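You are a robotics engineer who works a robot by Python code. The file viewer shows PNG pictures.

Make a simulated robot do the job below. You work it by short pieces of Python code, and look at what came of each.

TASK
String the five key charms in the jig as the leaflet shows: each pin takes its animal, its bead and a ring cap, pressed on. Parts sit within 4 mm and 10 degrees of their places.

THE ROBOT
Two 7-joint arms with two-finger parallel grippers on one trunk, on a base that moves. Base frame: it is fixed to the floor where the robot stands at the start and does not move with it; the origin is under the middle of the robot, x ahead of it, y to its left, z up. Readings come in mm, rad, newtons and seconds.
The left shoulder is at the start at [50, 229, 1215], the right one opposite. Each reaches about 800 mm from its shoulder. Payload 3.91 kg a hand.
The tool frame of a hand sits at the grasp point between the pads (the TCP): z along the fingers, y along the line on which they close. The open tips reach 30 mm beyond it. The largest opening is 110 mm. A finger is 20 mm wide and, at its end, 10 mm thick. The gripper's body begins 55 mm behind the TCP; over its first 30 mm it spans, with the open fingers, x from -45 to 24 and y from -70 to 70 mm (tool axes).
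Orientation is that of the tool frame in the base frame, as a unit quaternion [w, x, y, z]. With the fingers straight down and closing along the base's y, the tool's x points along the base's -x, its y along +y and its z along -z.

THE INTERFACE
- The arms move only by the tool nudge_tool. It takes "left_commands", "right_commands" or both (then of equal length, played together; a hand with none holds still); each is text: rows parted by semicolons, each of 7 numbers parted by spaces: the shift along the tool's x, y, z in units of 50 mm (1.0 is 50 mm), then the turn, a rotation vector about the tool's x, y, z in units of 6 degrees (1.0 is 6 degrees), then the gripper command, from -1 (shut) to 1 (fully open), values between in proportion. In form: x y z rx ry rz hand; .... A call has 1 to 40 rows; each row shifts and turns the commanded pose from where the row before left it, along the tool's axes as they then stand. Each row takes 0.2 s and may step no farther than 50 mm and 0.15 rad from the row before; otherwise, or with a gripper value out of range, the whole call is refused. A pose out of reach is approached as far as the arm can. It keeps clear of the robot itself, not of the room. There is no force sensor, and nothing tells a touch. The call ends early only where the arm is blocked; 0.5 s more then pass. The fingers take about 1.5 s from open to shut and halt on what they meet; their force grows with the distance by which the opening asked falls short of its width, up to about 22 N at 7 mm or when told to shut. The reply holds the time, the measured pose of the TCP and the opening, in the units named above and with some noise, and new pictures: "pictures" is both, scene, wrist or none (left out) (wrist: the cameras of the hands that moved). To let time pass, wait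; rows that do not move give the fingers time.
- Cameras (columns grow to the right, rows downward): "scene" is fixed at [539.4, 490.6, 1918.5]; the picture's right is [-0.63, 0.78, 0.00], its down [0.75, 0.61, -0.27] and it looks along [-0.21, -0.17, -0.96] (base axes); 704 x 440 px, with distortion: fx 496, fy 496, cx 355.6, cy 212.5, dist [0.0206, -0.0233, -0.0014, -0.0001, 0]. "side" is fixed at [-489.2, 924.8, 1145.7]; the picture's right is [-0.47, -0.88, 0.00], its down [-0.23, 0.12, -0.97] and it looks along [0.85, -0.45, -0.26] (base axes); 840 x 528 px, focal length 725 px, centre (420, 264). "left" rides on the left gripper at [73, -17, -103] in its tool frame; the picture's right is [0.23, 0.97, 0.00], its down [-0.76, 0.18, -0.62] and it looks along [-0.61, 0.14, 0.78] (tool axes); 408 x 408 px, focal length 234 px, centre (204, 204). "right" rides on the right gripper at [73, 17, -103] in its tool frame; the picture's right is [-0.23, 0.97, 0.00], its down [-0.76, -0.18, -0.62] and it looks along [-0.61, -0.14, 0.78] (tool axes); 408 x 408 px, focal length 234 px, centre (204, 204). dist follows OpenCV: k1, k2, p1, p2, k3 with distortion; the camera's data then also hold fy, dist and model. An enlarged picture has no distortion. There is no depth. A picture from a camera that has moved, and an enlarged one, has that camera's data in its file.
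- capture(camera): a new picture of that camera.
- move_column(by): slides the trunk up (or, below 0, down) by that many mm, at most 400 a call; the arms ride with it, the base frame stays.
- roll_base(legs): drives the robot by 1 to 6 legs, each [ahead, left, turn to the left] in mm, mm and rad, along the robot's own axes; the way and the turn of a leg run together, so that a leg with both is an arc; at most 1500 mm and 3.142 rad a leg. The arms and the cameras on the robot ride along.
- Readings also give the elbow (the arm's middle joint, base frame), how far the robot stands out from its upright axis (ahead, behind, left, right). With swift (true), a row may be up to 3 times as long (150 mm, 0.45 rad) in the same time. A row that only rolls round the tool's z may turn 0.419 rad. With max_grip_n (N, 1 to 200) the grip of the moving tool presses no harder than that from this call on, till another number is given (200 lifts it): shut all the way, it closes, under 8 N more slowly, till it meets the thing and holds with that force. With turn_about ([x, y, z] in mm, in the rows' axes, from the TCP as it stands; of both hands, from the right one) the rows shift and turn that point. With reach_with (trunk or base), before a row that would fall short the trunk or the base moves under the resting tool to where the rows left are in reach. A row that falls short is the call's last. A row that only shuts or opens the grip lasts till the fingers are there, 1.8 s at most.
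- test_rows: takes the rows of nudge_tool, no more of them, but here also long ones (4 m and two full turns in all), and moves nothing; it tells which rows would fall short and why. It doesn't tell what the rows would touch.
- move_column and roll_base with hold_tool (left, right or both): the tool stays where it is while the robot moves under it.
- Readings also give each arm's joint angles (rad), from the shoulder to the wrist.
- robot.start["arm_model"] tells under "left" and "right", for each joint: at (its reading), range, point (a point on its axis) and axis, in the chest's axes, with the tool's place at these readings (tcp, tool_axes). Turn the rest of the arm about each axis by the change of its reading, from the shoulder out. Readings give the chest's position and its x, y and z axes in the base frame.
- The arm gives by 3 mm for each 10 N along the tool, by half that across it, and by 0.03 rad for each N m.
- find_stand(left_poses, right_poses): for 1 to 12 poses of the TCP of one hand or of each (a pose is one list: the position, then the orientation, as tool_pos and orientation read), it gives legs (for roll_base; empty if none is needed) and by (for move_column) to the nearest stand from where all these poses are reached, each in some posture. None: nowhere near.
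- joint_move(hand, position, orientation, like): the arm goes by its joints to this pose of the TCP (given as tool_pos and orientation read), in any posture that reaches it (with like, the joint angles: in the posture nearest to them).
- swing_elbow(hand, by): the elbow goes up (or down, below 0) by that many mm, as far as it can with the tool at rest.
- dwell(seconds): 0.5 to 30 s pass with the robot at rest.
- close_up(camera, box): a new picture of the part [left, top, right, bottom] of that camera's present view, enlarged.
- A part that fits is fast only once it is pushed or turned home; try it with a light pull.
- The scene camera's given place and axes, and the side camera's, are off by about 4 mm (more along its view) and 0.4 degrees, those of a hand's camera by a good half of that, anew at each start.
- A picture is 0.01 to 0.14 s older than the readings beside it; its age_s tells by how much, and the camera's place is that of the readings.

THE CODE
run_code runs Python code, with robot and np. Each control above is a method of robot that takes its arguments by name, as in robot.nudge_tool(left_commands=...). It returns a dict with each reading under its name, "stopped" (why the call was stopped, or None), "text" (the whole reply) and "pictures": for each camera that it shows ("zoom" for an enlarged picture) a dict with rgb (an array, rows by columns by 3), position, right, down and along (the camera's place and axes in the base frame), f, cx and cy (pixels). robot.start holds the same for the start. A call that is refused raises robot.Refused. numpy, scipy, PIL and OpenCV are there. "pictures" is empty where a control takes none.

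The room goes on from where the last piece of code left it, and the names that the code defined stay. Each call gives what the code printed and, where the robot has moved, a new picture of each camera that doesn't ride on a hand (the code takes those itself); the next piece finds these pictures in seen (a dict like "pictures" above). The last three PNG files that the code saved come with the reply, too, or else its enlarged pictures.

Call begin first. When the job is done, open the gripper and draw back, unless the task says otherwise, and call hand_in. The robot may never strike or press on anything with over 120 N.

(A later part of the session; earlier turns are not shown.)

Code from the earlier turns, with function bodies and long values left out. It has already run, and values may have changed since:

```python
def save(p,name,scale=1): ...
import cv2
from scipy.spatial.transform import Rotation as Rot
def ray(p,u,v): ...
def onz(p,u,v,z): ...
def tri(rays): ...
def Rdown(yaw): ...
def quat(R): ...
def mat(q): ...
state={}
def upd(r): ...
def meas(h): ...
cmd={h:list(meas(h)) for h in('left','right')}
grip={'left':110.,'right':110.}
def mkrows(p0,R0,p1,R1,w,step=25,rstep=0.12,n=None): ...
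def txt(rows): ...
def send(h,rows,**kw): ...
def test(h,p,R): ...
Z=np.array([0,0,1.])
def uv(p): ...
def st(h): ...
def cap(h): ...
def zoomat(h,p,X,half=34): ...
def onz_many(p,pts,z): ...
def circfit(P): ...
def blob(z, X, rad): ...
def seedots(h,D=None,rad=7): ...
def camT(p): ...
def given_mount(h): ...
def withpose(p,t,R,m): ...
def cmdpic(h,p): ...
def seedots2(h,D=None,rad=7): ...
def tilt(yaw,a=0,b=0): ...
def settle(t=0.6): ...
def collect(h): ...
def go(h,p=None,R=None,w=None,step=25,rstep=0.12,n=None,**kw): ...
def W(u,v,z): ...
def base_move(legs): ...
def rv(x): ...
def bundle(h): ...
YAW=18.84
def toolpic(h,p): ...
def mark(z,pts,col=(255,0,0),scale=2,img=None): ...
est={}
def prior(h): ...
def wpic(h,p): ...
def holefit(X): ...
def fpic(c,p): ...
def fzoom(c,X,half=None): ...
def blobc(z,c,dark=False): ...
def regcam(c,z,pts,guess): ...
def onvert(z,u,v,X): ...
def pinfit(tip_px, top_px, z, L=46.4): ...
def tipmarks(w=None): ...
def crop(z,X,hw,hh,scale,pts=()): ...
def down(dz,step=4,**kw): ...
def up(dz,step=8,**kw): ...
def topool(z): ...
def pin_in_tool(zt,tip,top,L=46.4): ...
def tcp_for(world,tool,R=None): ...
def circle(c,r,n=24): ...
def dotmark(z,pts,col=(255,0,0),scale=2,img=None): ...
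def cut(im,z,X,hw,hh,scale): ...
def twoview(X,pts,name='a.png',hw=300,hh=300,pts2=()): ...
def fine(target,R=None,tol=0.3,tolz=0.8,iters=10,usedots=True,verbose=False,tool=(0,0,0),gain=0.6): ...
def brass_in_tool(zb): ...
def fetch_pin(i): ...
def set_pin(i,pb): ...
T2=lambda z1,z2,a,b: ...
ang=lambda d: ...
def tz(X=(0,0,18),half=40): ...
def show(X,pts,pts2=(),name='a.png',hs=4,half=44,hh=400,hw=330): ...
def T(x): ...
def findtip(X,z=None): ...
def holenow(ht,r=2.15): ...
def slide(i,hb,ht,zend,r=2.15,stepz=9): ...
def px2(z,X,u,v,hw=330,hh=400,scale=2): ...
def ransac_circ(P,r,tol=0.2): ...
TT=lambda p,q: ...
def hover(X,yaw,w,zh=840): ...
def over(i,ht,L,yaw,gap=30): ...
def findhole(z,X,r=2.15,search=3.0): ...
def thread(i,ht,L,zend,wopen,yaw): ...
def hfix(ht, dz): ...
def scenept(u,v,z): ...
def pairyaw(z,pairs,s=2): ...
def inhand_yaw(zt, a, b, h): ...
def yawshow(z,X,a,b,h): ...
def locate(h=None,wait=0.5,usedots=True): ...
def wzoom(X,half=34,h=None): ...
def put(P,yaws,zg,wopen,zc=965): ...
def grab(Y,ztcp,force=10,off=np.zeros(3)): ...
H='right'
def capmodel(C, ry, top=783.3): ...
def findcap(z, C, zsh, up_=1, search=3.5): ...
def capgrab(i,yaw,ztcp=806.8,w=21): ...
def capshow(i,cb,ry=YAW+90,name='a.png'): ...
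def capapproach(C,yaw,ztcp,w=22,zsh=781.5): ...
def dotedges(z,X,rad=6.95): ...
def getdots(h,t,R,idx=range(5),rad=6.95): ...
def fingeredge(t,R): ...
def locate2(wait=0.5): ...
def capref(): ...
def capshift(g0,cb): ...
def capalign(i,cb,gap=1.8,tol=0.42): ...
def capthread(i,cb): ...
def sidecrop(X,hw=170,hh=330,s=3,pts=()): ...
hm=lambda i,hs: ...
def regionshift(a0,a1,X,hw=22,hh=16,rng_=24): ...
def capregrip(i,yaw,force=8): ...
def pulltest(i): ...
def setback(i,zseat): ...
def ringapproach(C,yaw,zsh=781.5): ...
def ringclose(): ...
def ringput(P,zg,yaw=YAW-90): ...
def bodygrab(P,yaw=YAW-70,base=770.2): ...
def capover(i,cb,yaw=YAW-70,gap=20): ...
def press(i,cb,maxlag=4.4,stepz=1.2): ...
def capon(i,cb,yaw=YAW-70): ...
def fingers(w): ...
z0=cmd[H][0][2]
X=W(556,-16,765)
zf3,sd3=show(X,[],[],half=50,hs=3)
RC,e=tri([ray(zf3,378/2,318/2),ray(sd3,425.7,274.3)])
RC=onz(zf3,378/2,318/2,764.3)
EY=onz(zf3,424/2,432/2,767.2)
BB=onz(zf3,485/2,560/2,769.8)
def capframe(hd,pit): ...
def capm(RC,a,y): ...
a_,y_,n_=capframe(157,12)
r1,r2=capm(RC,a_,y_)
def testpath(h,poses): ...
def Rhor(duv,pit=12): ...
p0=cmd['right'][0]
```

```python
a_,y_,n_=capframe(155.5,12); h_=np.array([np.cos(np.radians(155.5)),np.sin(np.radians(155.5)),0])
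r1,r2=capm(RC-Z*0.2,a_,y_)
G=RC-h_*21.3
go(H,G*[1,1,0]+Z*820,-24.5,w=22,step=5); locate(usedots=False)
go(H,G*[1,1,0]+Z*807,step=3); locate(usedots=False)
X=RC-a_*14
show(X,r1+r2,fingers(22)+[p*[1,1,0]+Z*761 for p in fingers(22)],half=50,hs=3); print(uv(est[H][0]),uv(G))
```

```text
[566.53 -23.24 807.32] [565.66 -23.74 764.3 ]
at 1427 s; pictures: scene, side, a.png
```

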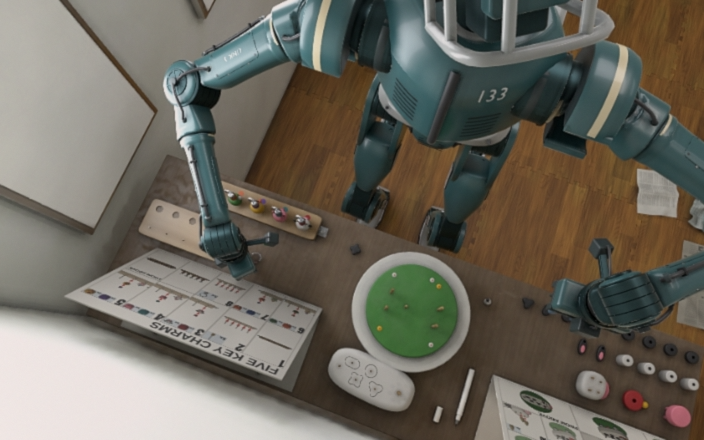

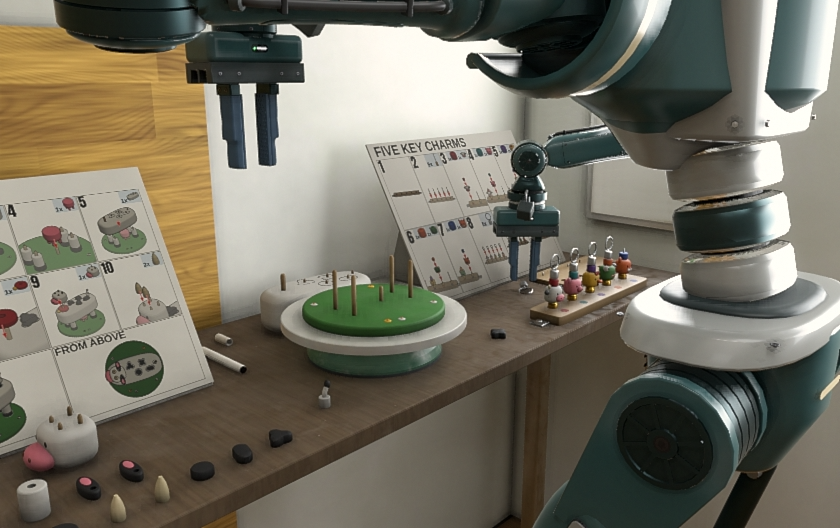

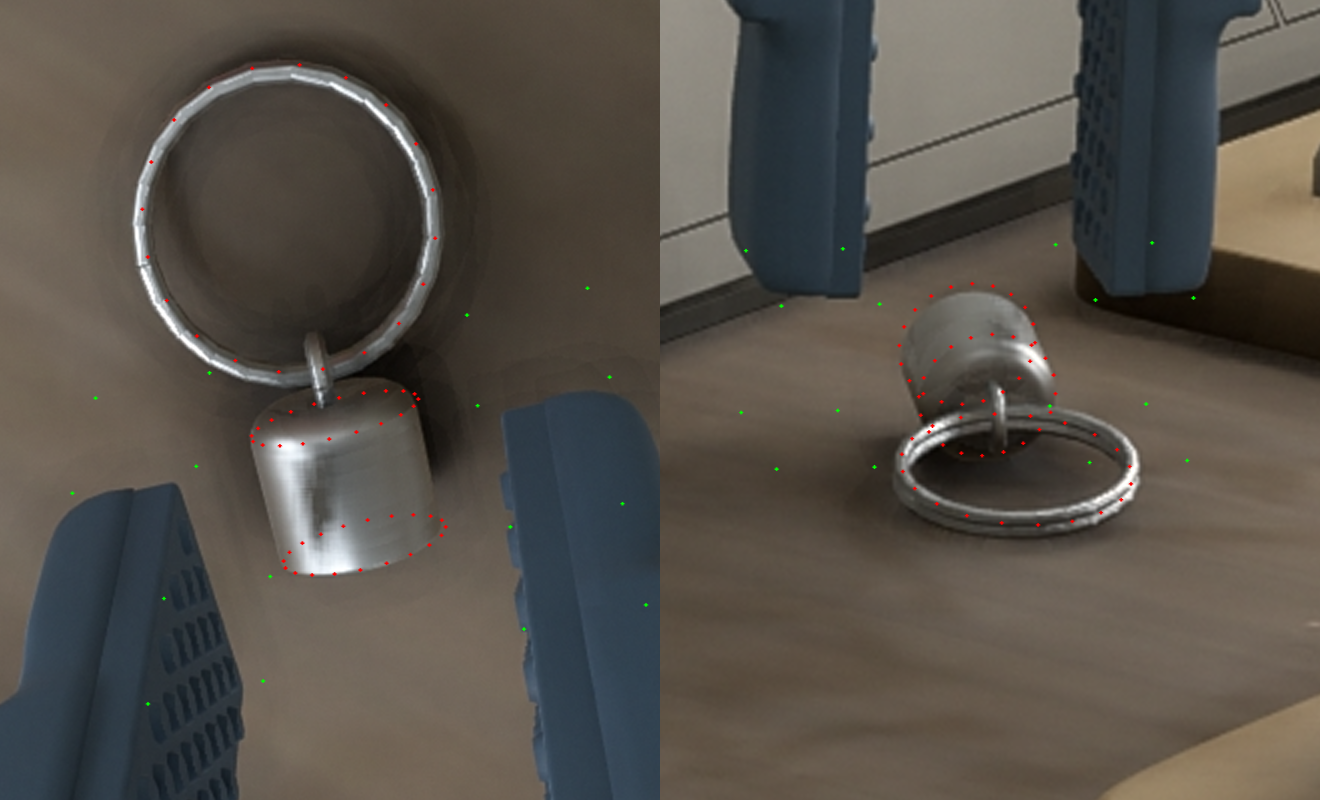

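```python
go(H,G*[1,1,0]+Z*795,step=3); locate(usedots=False)
go(H,G*[1,1,0]+Z*790.3,step=1.5); locate(usedots=False); print(uv(est[H][0]),uv(G))
show(X,r1+r2,fingers(22),half=50,hs=3)
t_,R_=est[H][:2]; RCt=R_.T@(RC-Z*0.2-t_); print('ring centre in tool',RCt)
go(H,w=0,max_grip_n=10); settle(1.2); print(state['right_gripper_width'])
show(X,r1+r2,[],half=50,hs=3,name='b.png')
up(6,step=1); settle(1); locate(usedots=False); print(state['right_gripper_width'])
RCt[1]=0
at=np.array([np.cos(np.radians(12)),0,np.sin(np.radians(12))])
def held(RCt,at):
    t_,R_=est['right'][:2]; r1,r2=capm(t_+R_@RCt,R_@at,R_[:,1]); return r1+r2
show(X+Z*6,held(RCt,at),[],half=50,hs=3,name='c.png')
```

```text
[565.73 -23.66 790.5 ] [565.66 -23.74 764.3 ]
ring centre in tool [21.46 -0.25 26.26]
13.1
13.1
at 1436 s; pictures: scene, side, a.png, b.png, c.png
```

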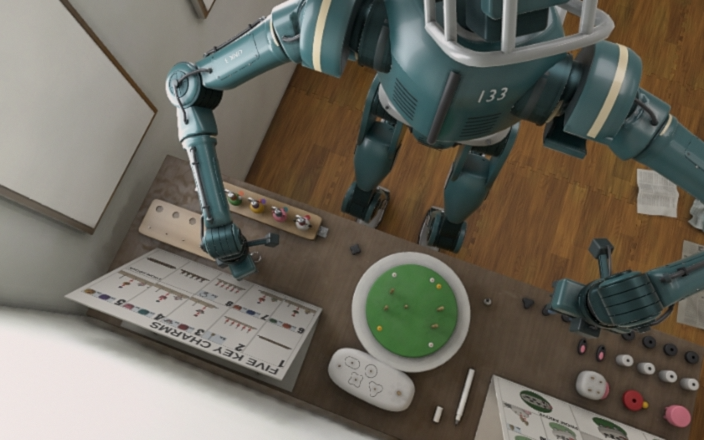

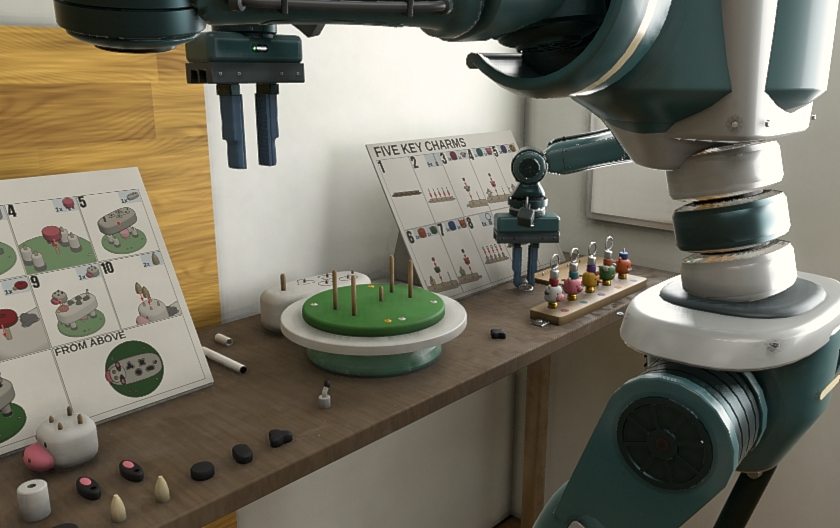

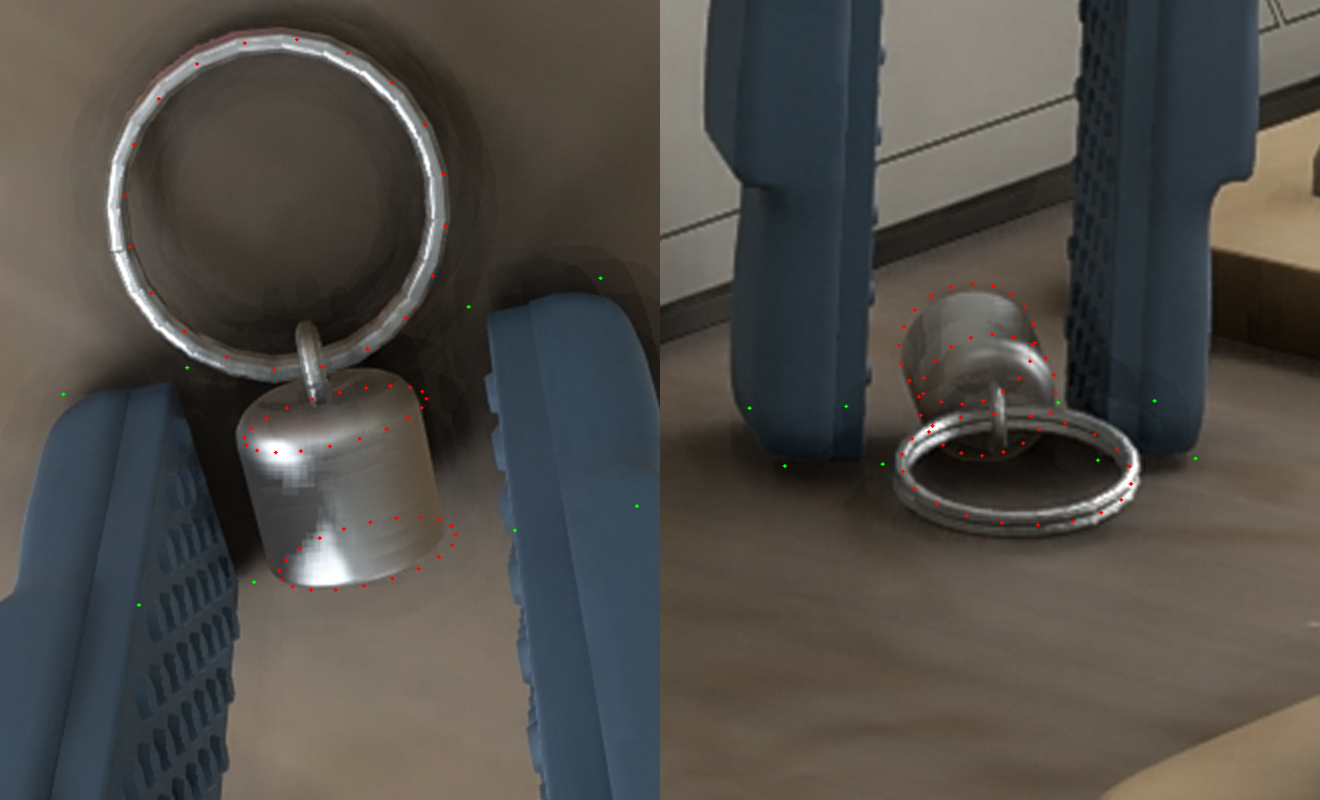

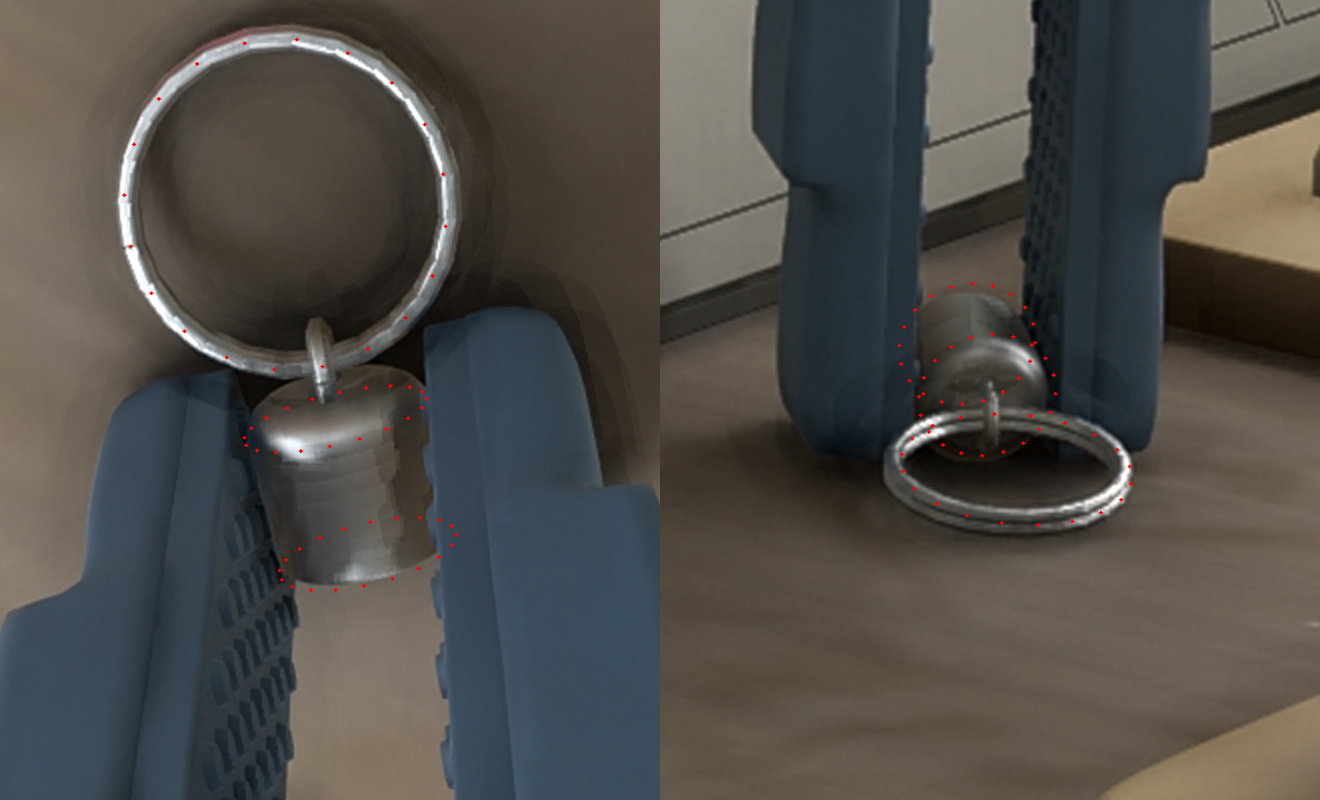

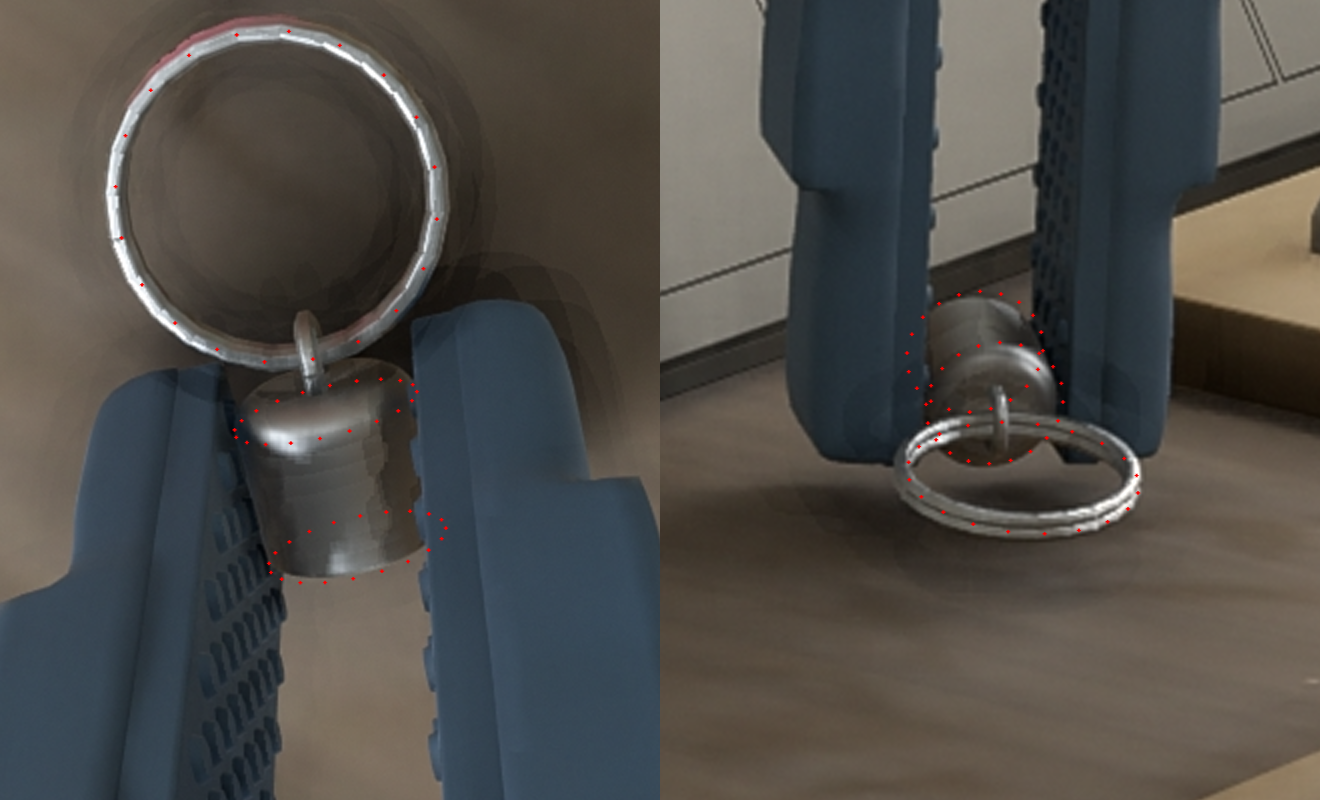

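```python
t1=tz((12,0,24)); settle(4); t2=tz((12,0,24)); print(state['right_gripper_width'],np.abs(t1['rgb'].astype(int)-t2['rgb']).mean())
assert state['right_gripper_width']>12.5
up(935-cmd[H][0][2],step=8); locate(usedots=False)
HP=W(540,170,1000)
go(H,W(540,100,1000),18.8+75-180+40,step=15,rstep=0.08); locate(usedots=False)
print(state['right_gripper_width'],uv(np.array(state['right_elbow'])),state['right_joint angles'])
pa,Ra=cmd[H][0].copy(),cmd[H][1].copy(); Rb=Rhor(75); rvv=Rot.from_matrix(Ra.T@Rb).as_rotvec()
for k in range(1,5):
    go(H,pa+(HP-pa)*k/6,Ra@Rot.from_rotvec(rvv*k/6).as_matrix(),step=10,rstep=0.06)
    el=uv(np.array(state['right_elbow'])); print(k,state['right_gripper_width'],el,state['right_joint angles'],state['stopped'])
    if el[1]<-235 or el[2]<980: break
t3=tz((12,0,24)); save(np.hstack([t1['rgb'],t2['rgb'],t3['rgb']]),'a.png')
```

```text
13.1 7.888324202229912
13.1 [ 388.52 -149.59 1122.8 ] [1.115, 0.794, -1.093, 1.997, 1.339, -1.817, 2.22]
1 13.1 [ 358.23 -173.71 1109.4 ] [0.984, 0.887, -0.956, 1.991, 1.482, -1.588, 2.192] None
2 13.1 [ 326.12 -185.18 1095.4 ] [0.827, 0.96, -0.841, 1.979, 1.644, -1.354, 2.128] None
3 13.1 [ 295.11 -194.06 1081.9 ] [0.634, 1.002, -0.728, 1.96, 1.838, -1.114, 2.002] None
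4 13.1 [ 269.09 -192.59 1054.7 ] [0.438, 0.983, -0.635, 1.915, 2.08, -0.935, 1.805] None
at 1455 s; pictures: scene, side, a.png
```

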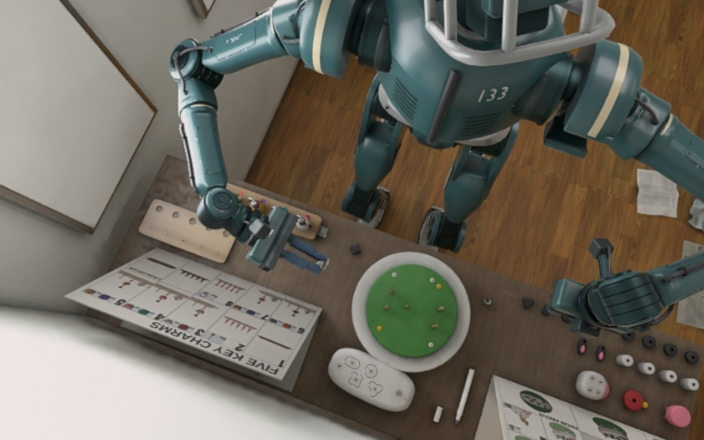

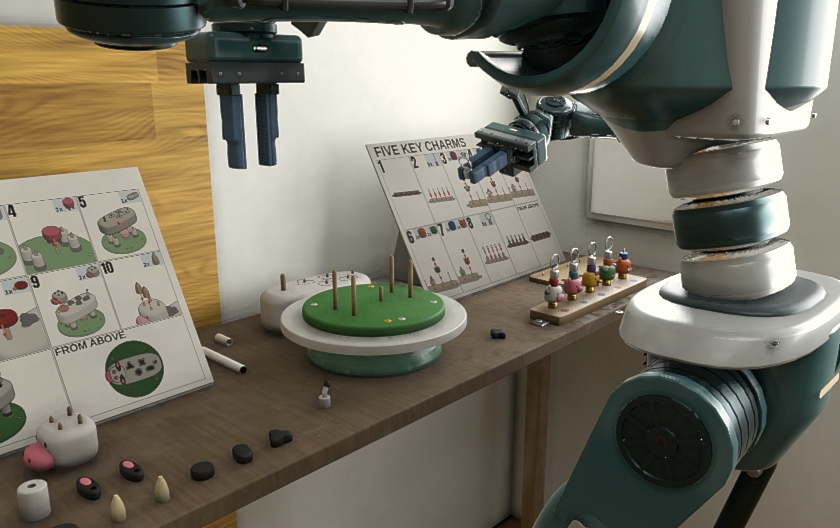

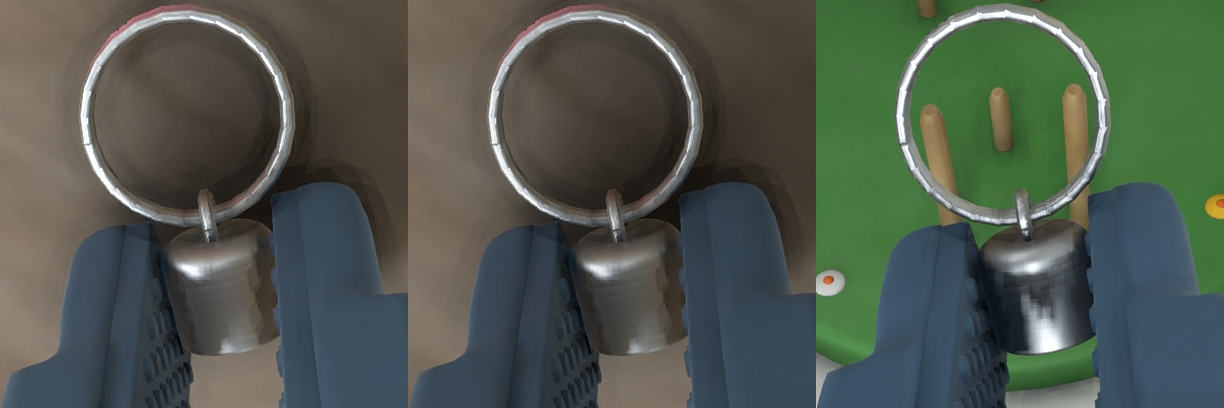

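```python
HP=W(535,170,1020)
for k in range(5,7):
    go(H,pa+(HP-pa)*k/6,Ra@Rot.from_rotvec(rvv*k/6).as_matrix(),step=10,rstep=0.06)
    el=uv(np.array(state['right_elbow'])); print(k,state['right_gripper_width'],el,state['right_joint angles'],state['stopped'])
    if el[1]<-235 or el[2]<930: break
locate(usedots=False); print(uv(est[H][0]), est[H][1]@at)
RW=T(RCt); print(uv(RW))
show(RW-Z*10,held(RCt,at),[],half=50,hs=3)
z=fzoom('scene',RW); save(dotmark(z,held(RCt,at),scale=2),'b.png')
```

```text
5 13.1 [ 243.29 -176.84 1023.4 ] [0.229, 0.892, -0.483, 1.915, 2.313, -0.848, 1.63] None
6 13.1 [ 213.19 -131.84  976.3 ] [0.065, 0.698, -0.37, 1.873, 2.475, -0.845, 1.466] None
[ 535.2   168.13 1019.79] [ 0. -0.  1.]
[ 540.68  188.58 1046.28]
at 1459 s; pictures: scene, side, a.png, b.png
```

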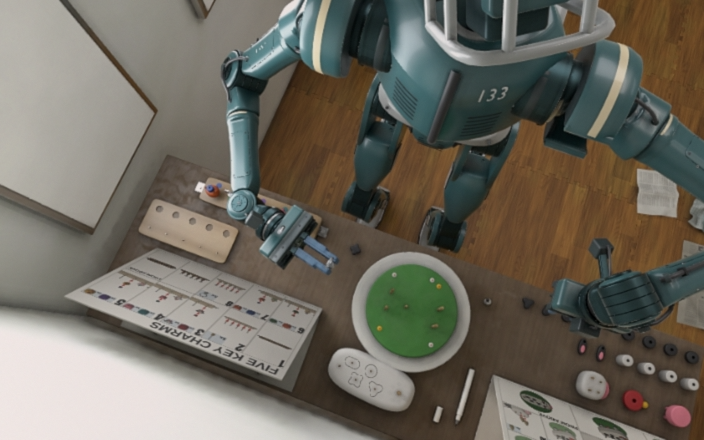

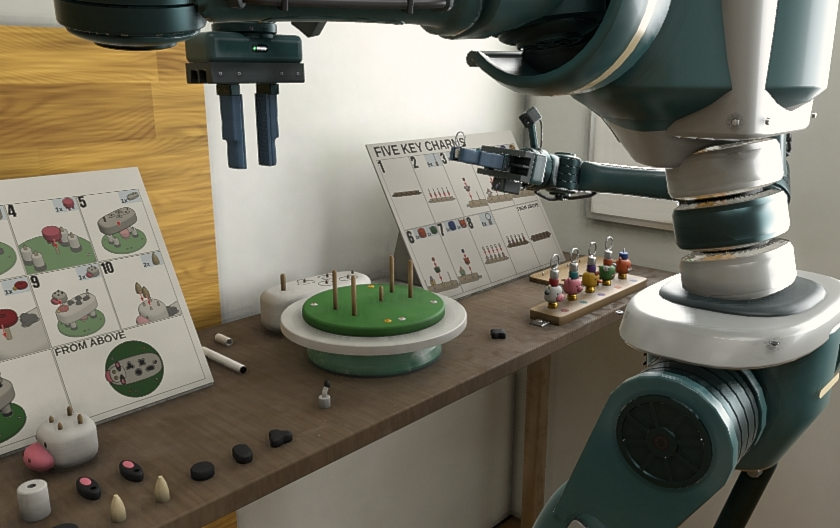

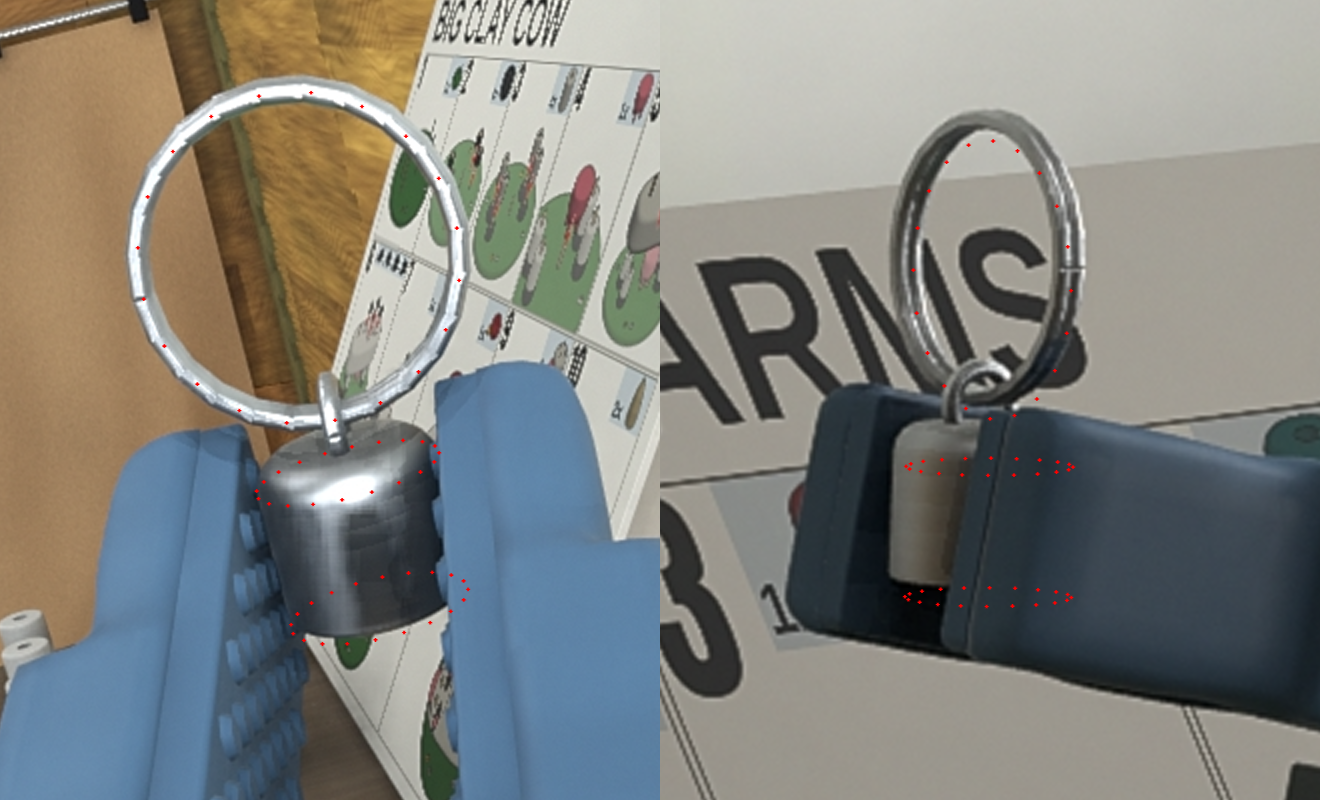

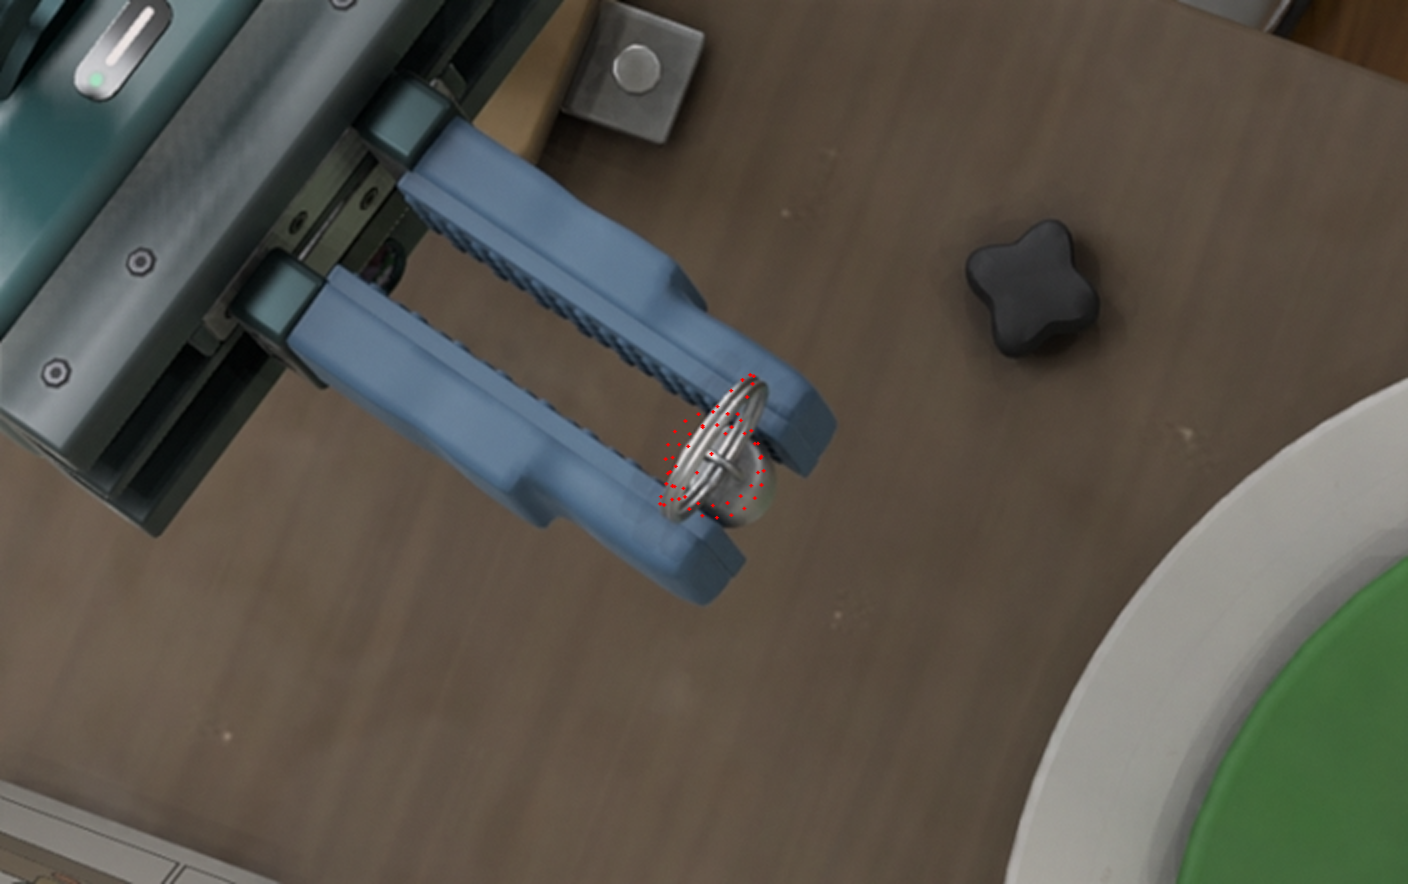

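```python
RW=T(RCt)+Z*1.6+W(0.3,1.0,0)
H='left'; print(uv(cmd[H][0]))
yl=YAW-15
go(H,W(520,330,1135),yl,w=20); locate(usedots=False)
go(H,RW*[1,1,0]+Z*1125,step=12); locate(usedots=False)
print(state['right_gripper_width'],uv(np.array(state['right_tool_pos'])),uv(np.array(state['right_elbow'])),state['chest position'])
def upm(RW,yl):
    y=Rdown(yl)[:,0]; r1,r2=capm(RW,Z,y); return r1+r2
show(RW,upm(RW,yl),fingers(20),half=50,hs=2); print(uv(est[H][0]),uv(RW))
```

```text
[ 481.64  599.47 1079.43]
13.1 [ 534.66  169.86 1020.1 ] [ 213.85 -137.03  974.8 ] [31.9, 316.5, 1213.7]
[ 539.37  188.65 1127.72] [ 540.98  189.58 1047.88]
at 1466 s; pictures: scene, side, a.png
```

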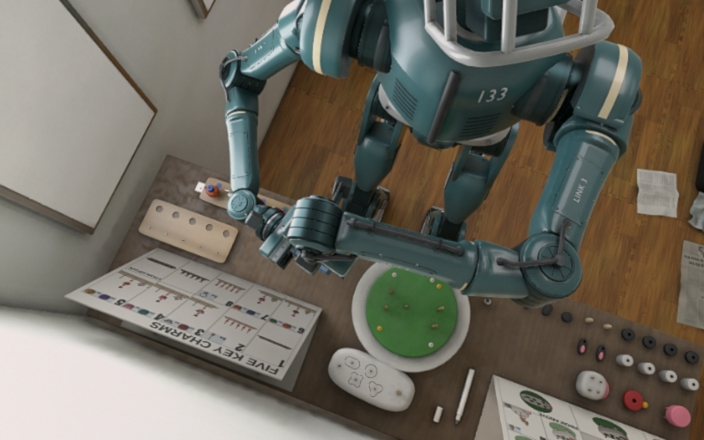

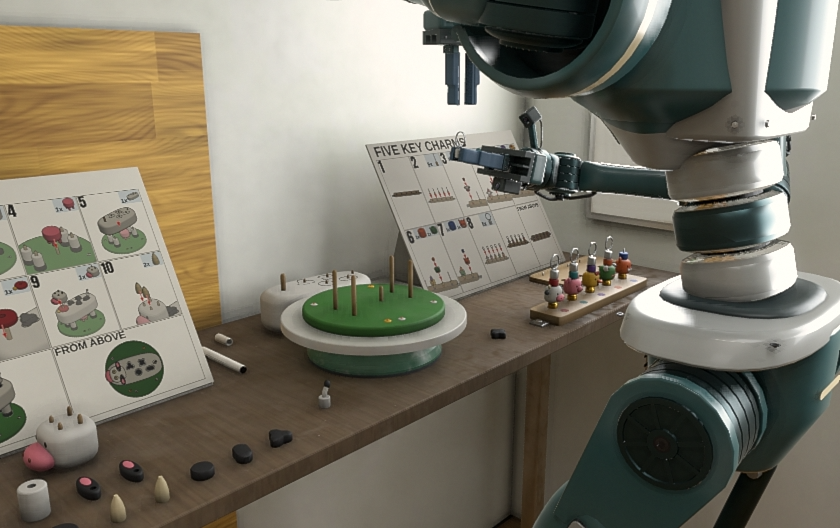

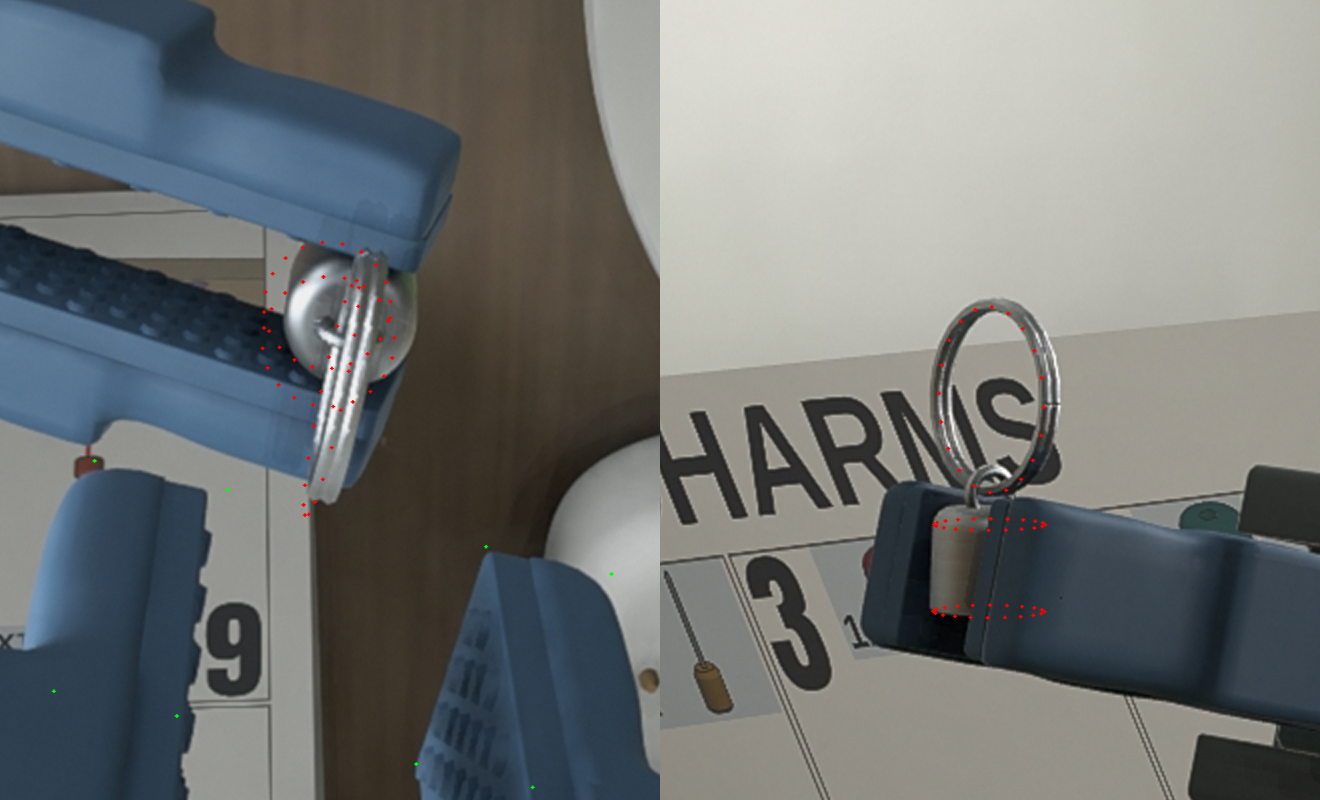

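```python
Rl=Rdown(yl); RL=RW+Rl[:,1]*1.9+Rl[:,0]*0.9
go(H,RL*[1,1,0]+Z*1105,yl,step=5); locate(usedots=False)
go(H,RL*[1,1,0]+Z*1092,step=3); locate(usedots=False)
show(RL,upm(RL,yl),fingers(20),half=50,hs=3); print(uv(est[H][0]),uv(RL))
```

```text
[ 540.27  191.72 1091.92] [ 540.61  191.65 1047.88]
at 1470 s; pictures: scene, side, a.png
```

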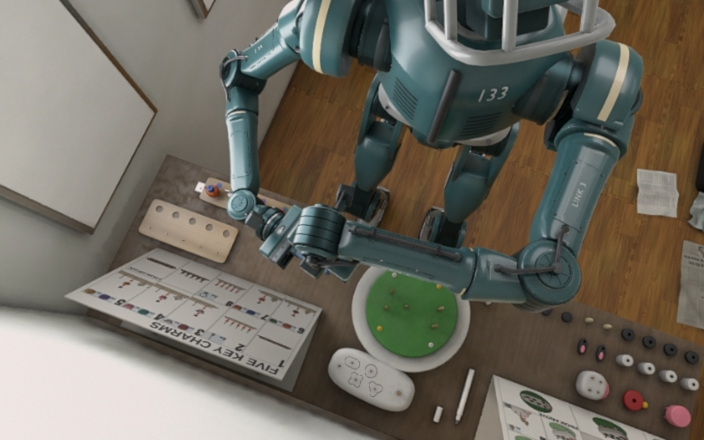

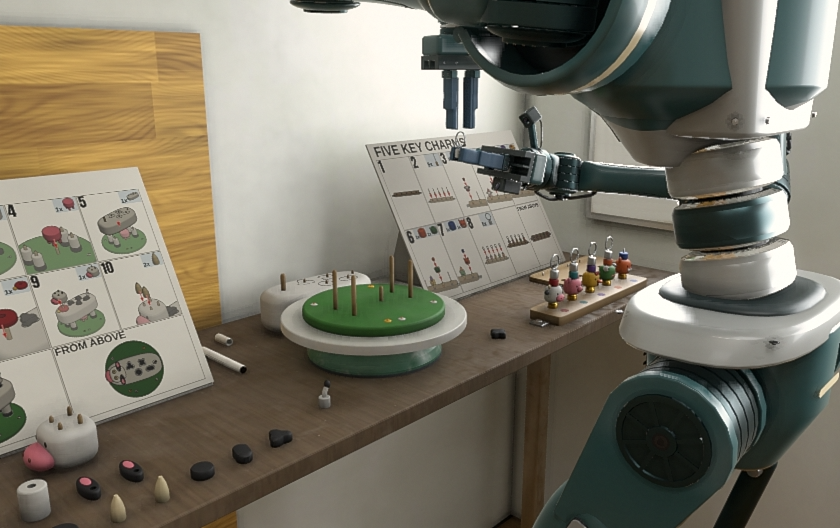

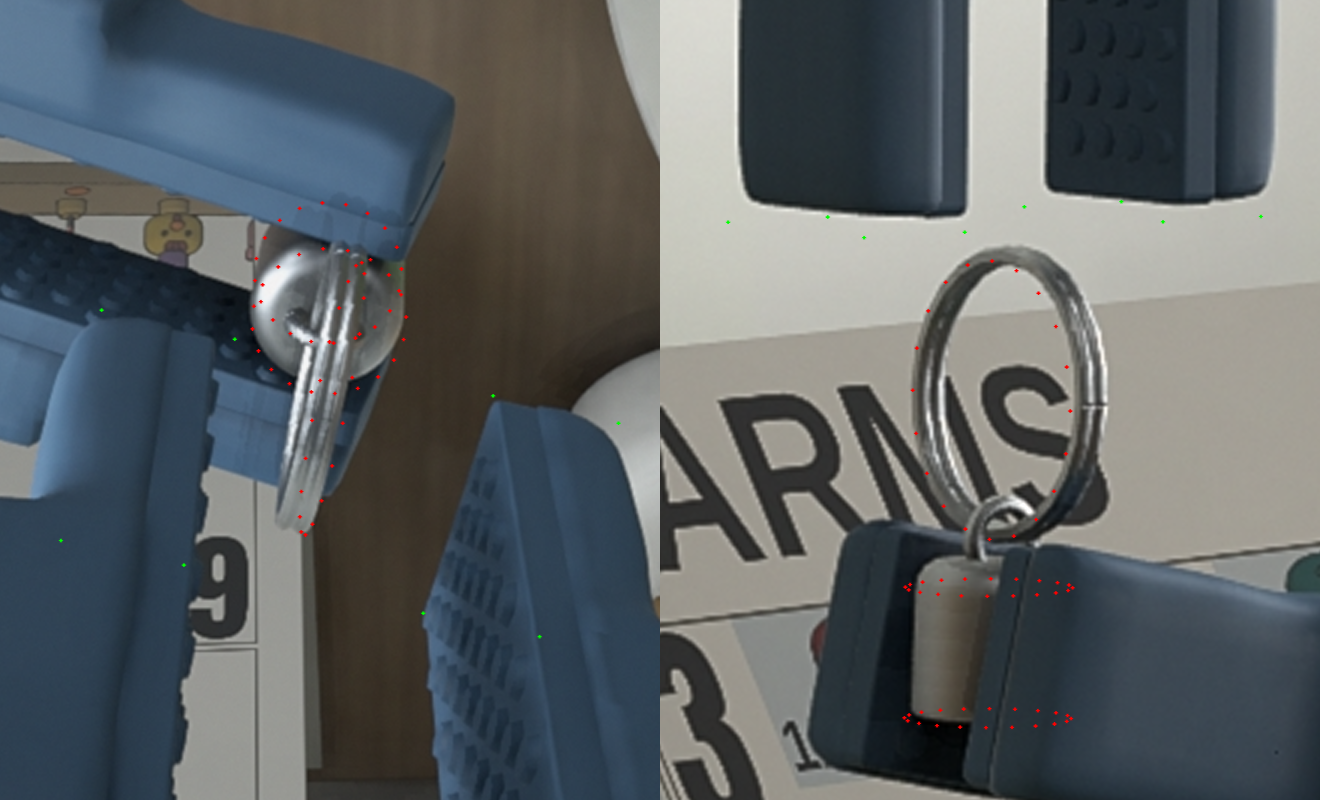

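```python
RL=RL-Rl[:,1]*0.7
go(H,RL*[1,1,0]+Z*1077,yl,step=3); locate(usedots=False)
go(H,RL*[1,1,0]+Z*1071.8,step=1.5); locate(usedots=False)
go(H,w=9); settle(0.8)
show(RL,upm(RL,yl),fingers(9),half=50,hs=3); print(uv(est[H][0]),uv(RL),state['left_gripper_width'])
save(wzoom(RL,40,'right'),'b.png',2)
```

```text
[ 540.75  190.59 1071.42] [ 540.42  190.97 1047.88] 10.7
at 1475 s; pictures: scene, side, a.png, b.png
```

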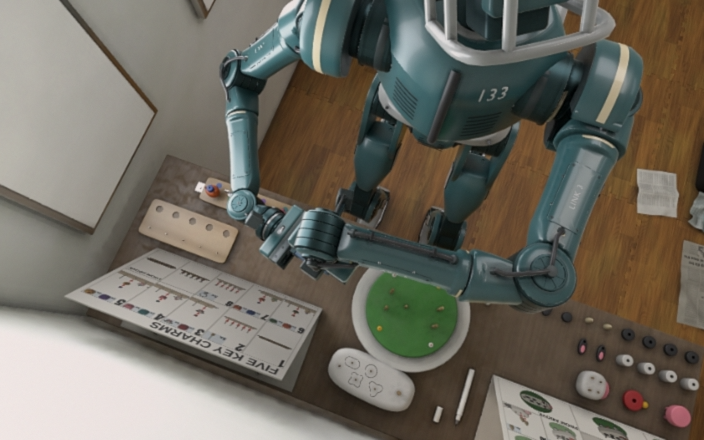

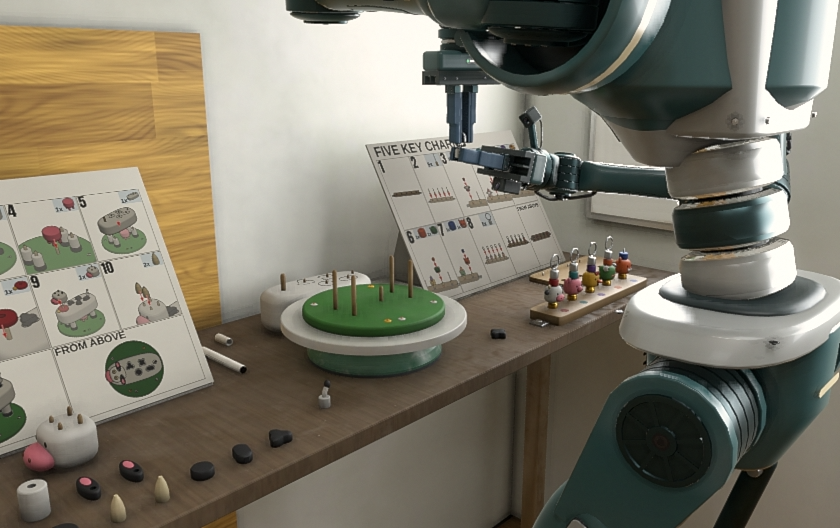

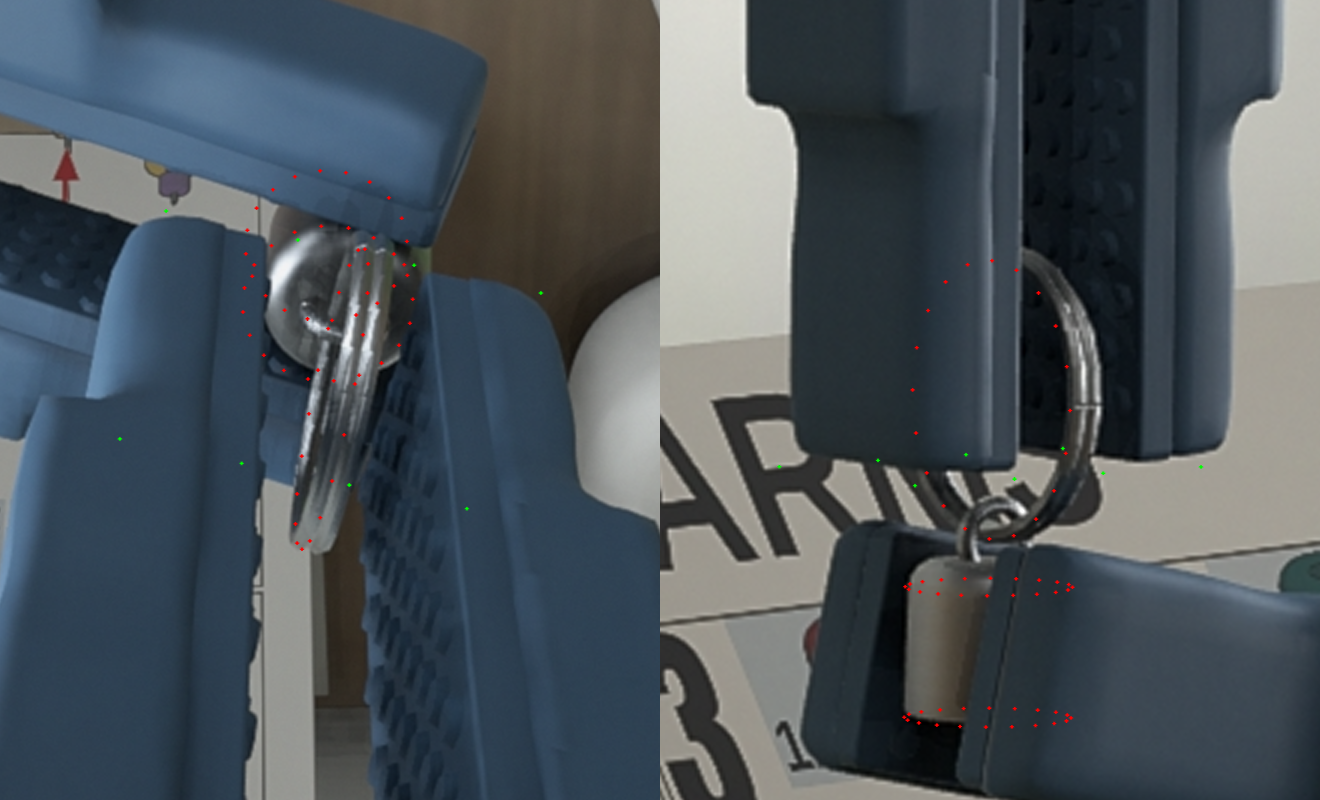

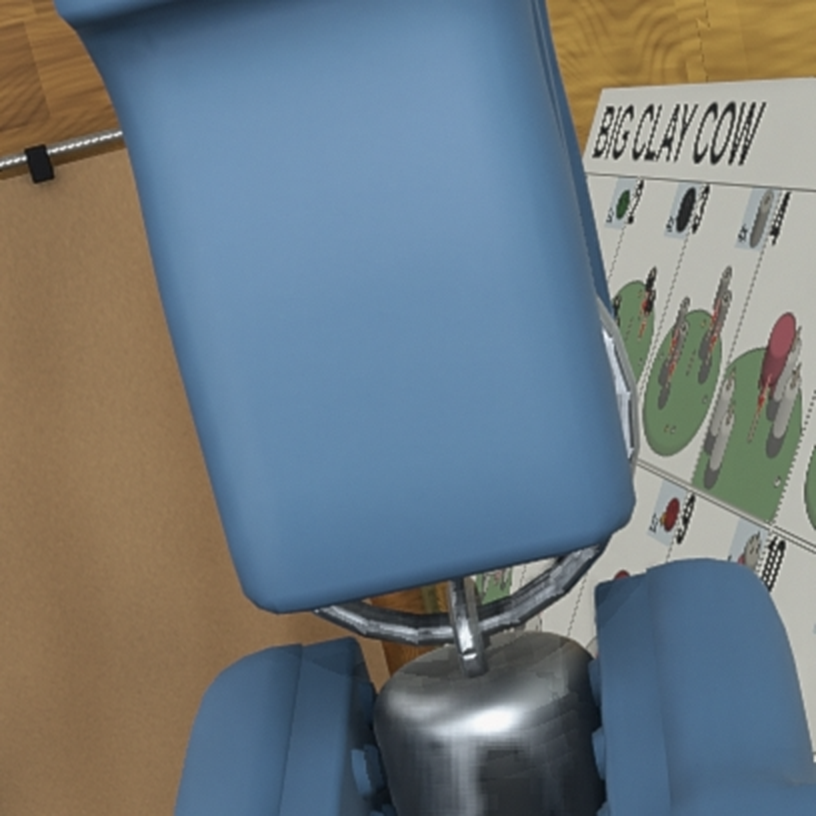

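```python
go(H,cmd[H][0]+Rl[:,1]*1.1-Z*0.3,step=1); settle(0.7)
t1=tz((0,0,30)); go(H,w=0,max_grip_n=10); settle(1.2); t2=tz((0,0,30)); print(state['left_gripper_width'],state['right_gripper_width'])
sd=fzoom('side',RL); save(cut(dotmark(sd,[],scale=3),sd,RL,330,400,3),'b.png')
assert 1.5<state['left_gripper_width']<4
go('right',w=26); settle(1.0); t3=tz((0,0,30)); print(state['left_gripper_width'],state['right_gripper_width'])
save(np.hstack([t1['rgb'],t2['rgb'],t3['rgb']]),'a.png')
sd=fzoom('side',RL); save(np.hstack([cut(dotmark(sd,[],scale=3),sd,RL,330,400,3),cv2.resize(wzoom(RL-Z*8,40,'right')['rgb'],(800,800))]),'c.png')
```

```text
2.6 13.1
2.6 26.3
at 1480 s; pictures: scene, side, b.png, a.png, c.png
```

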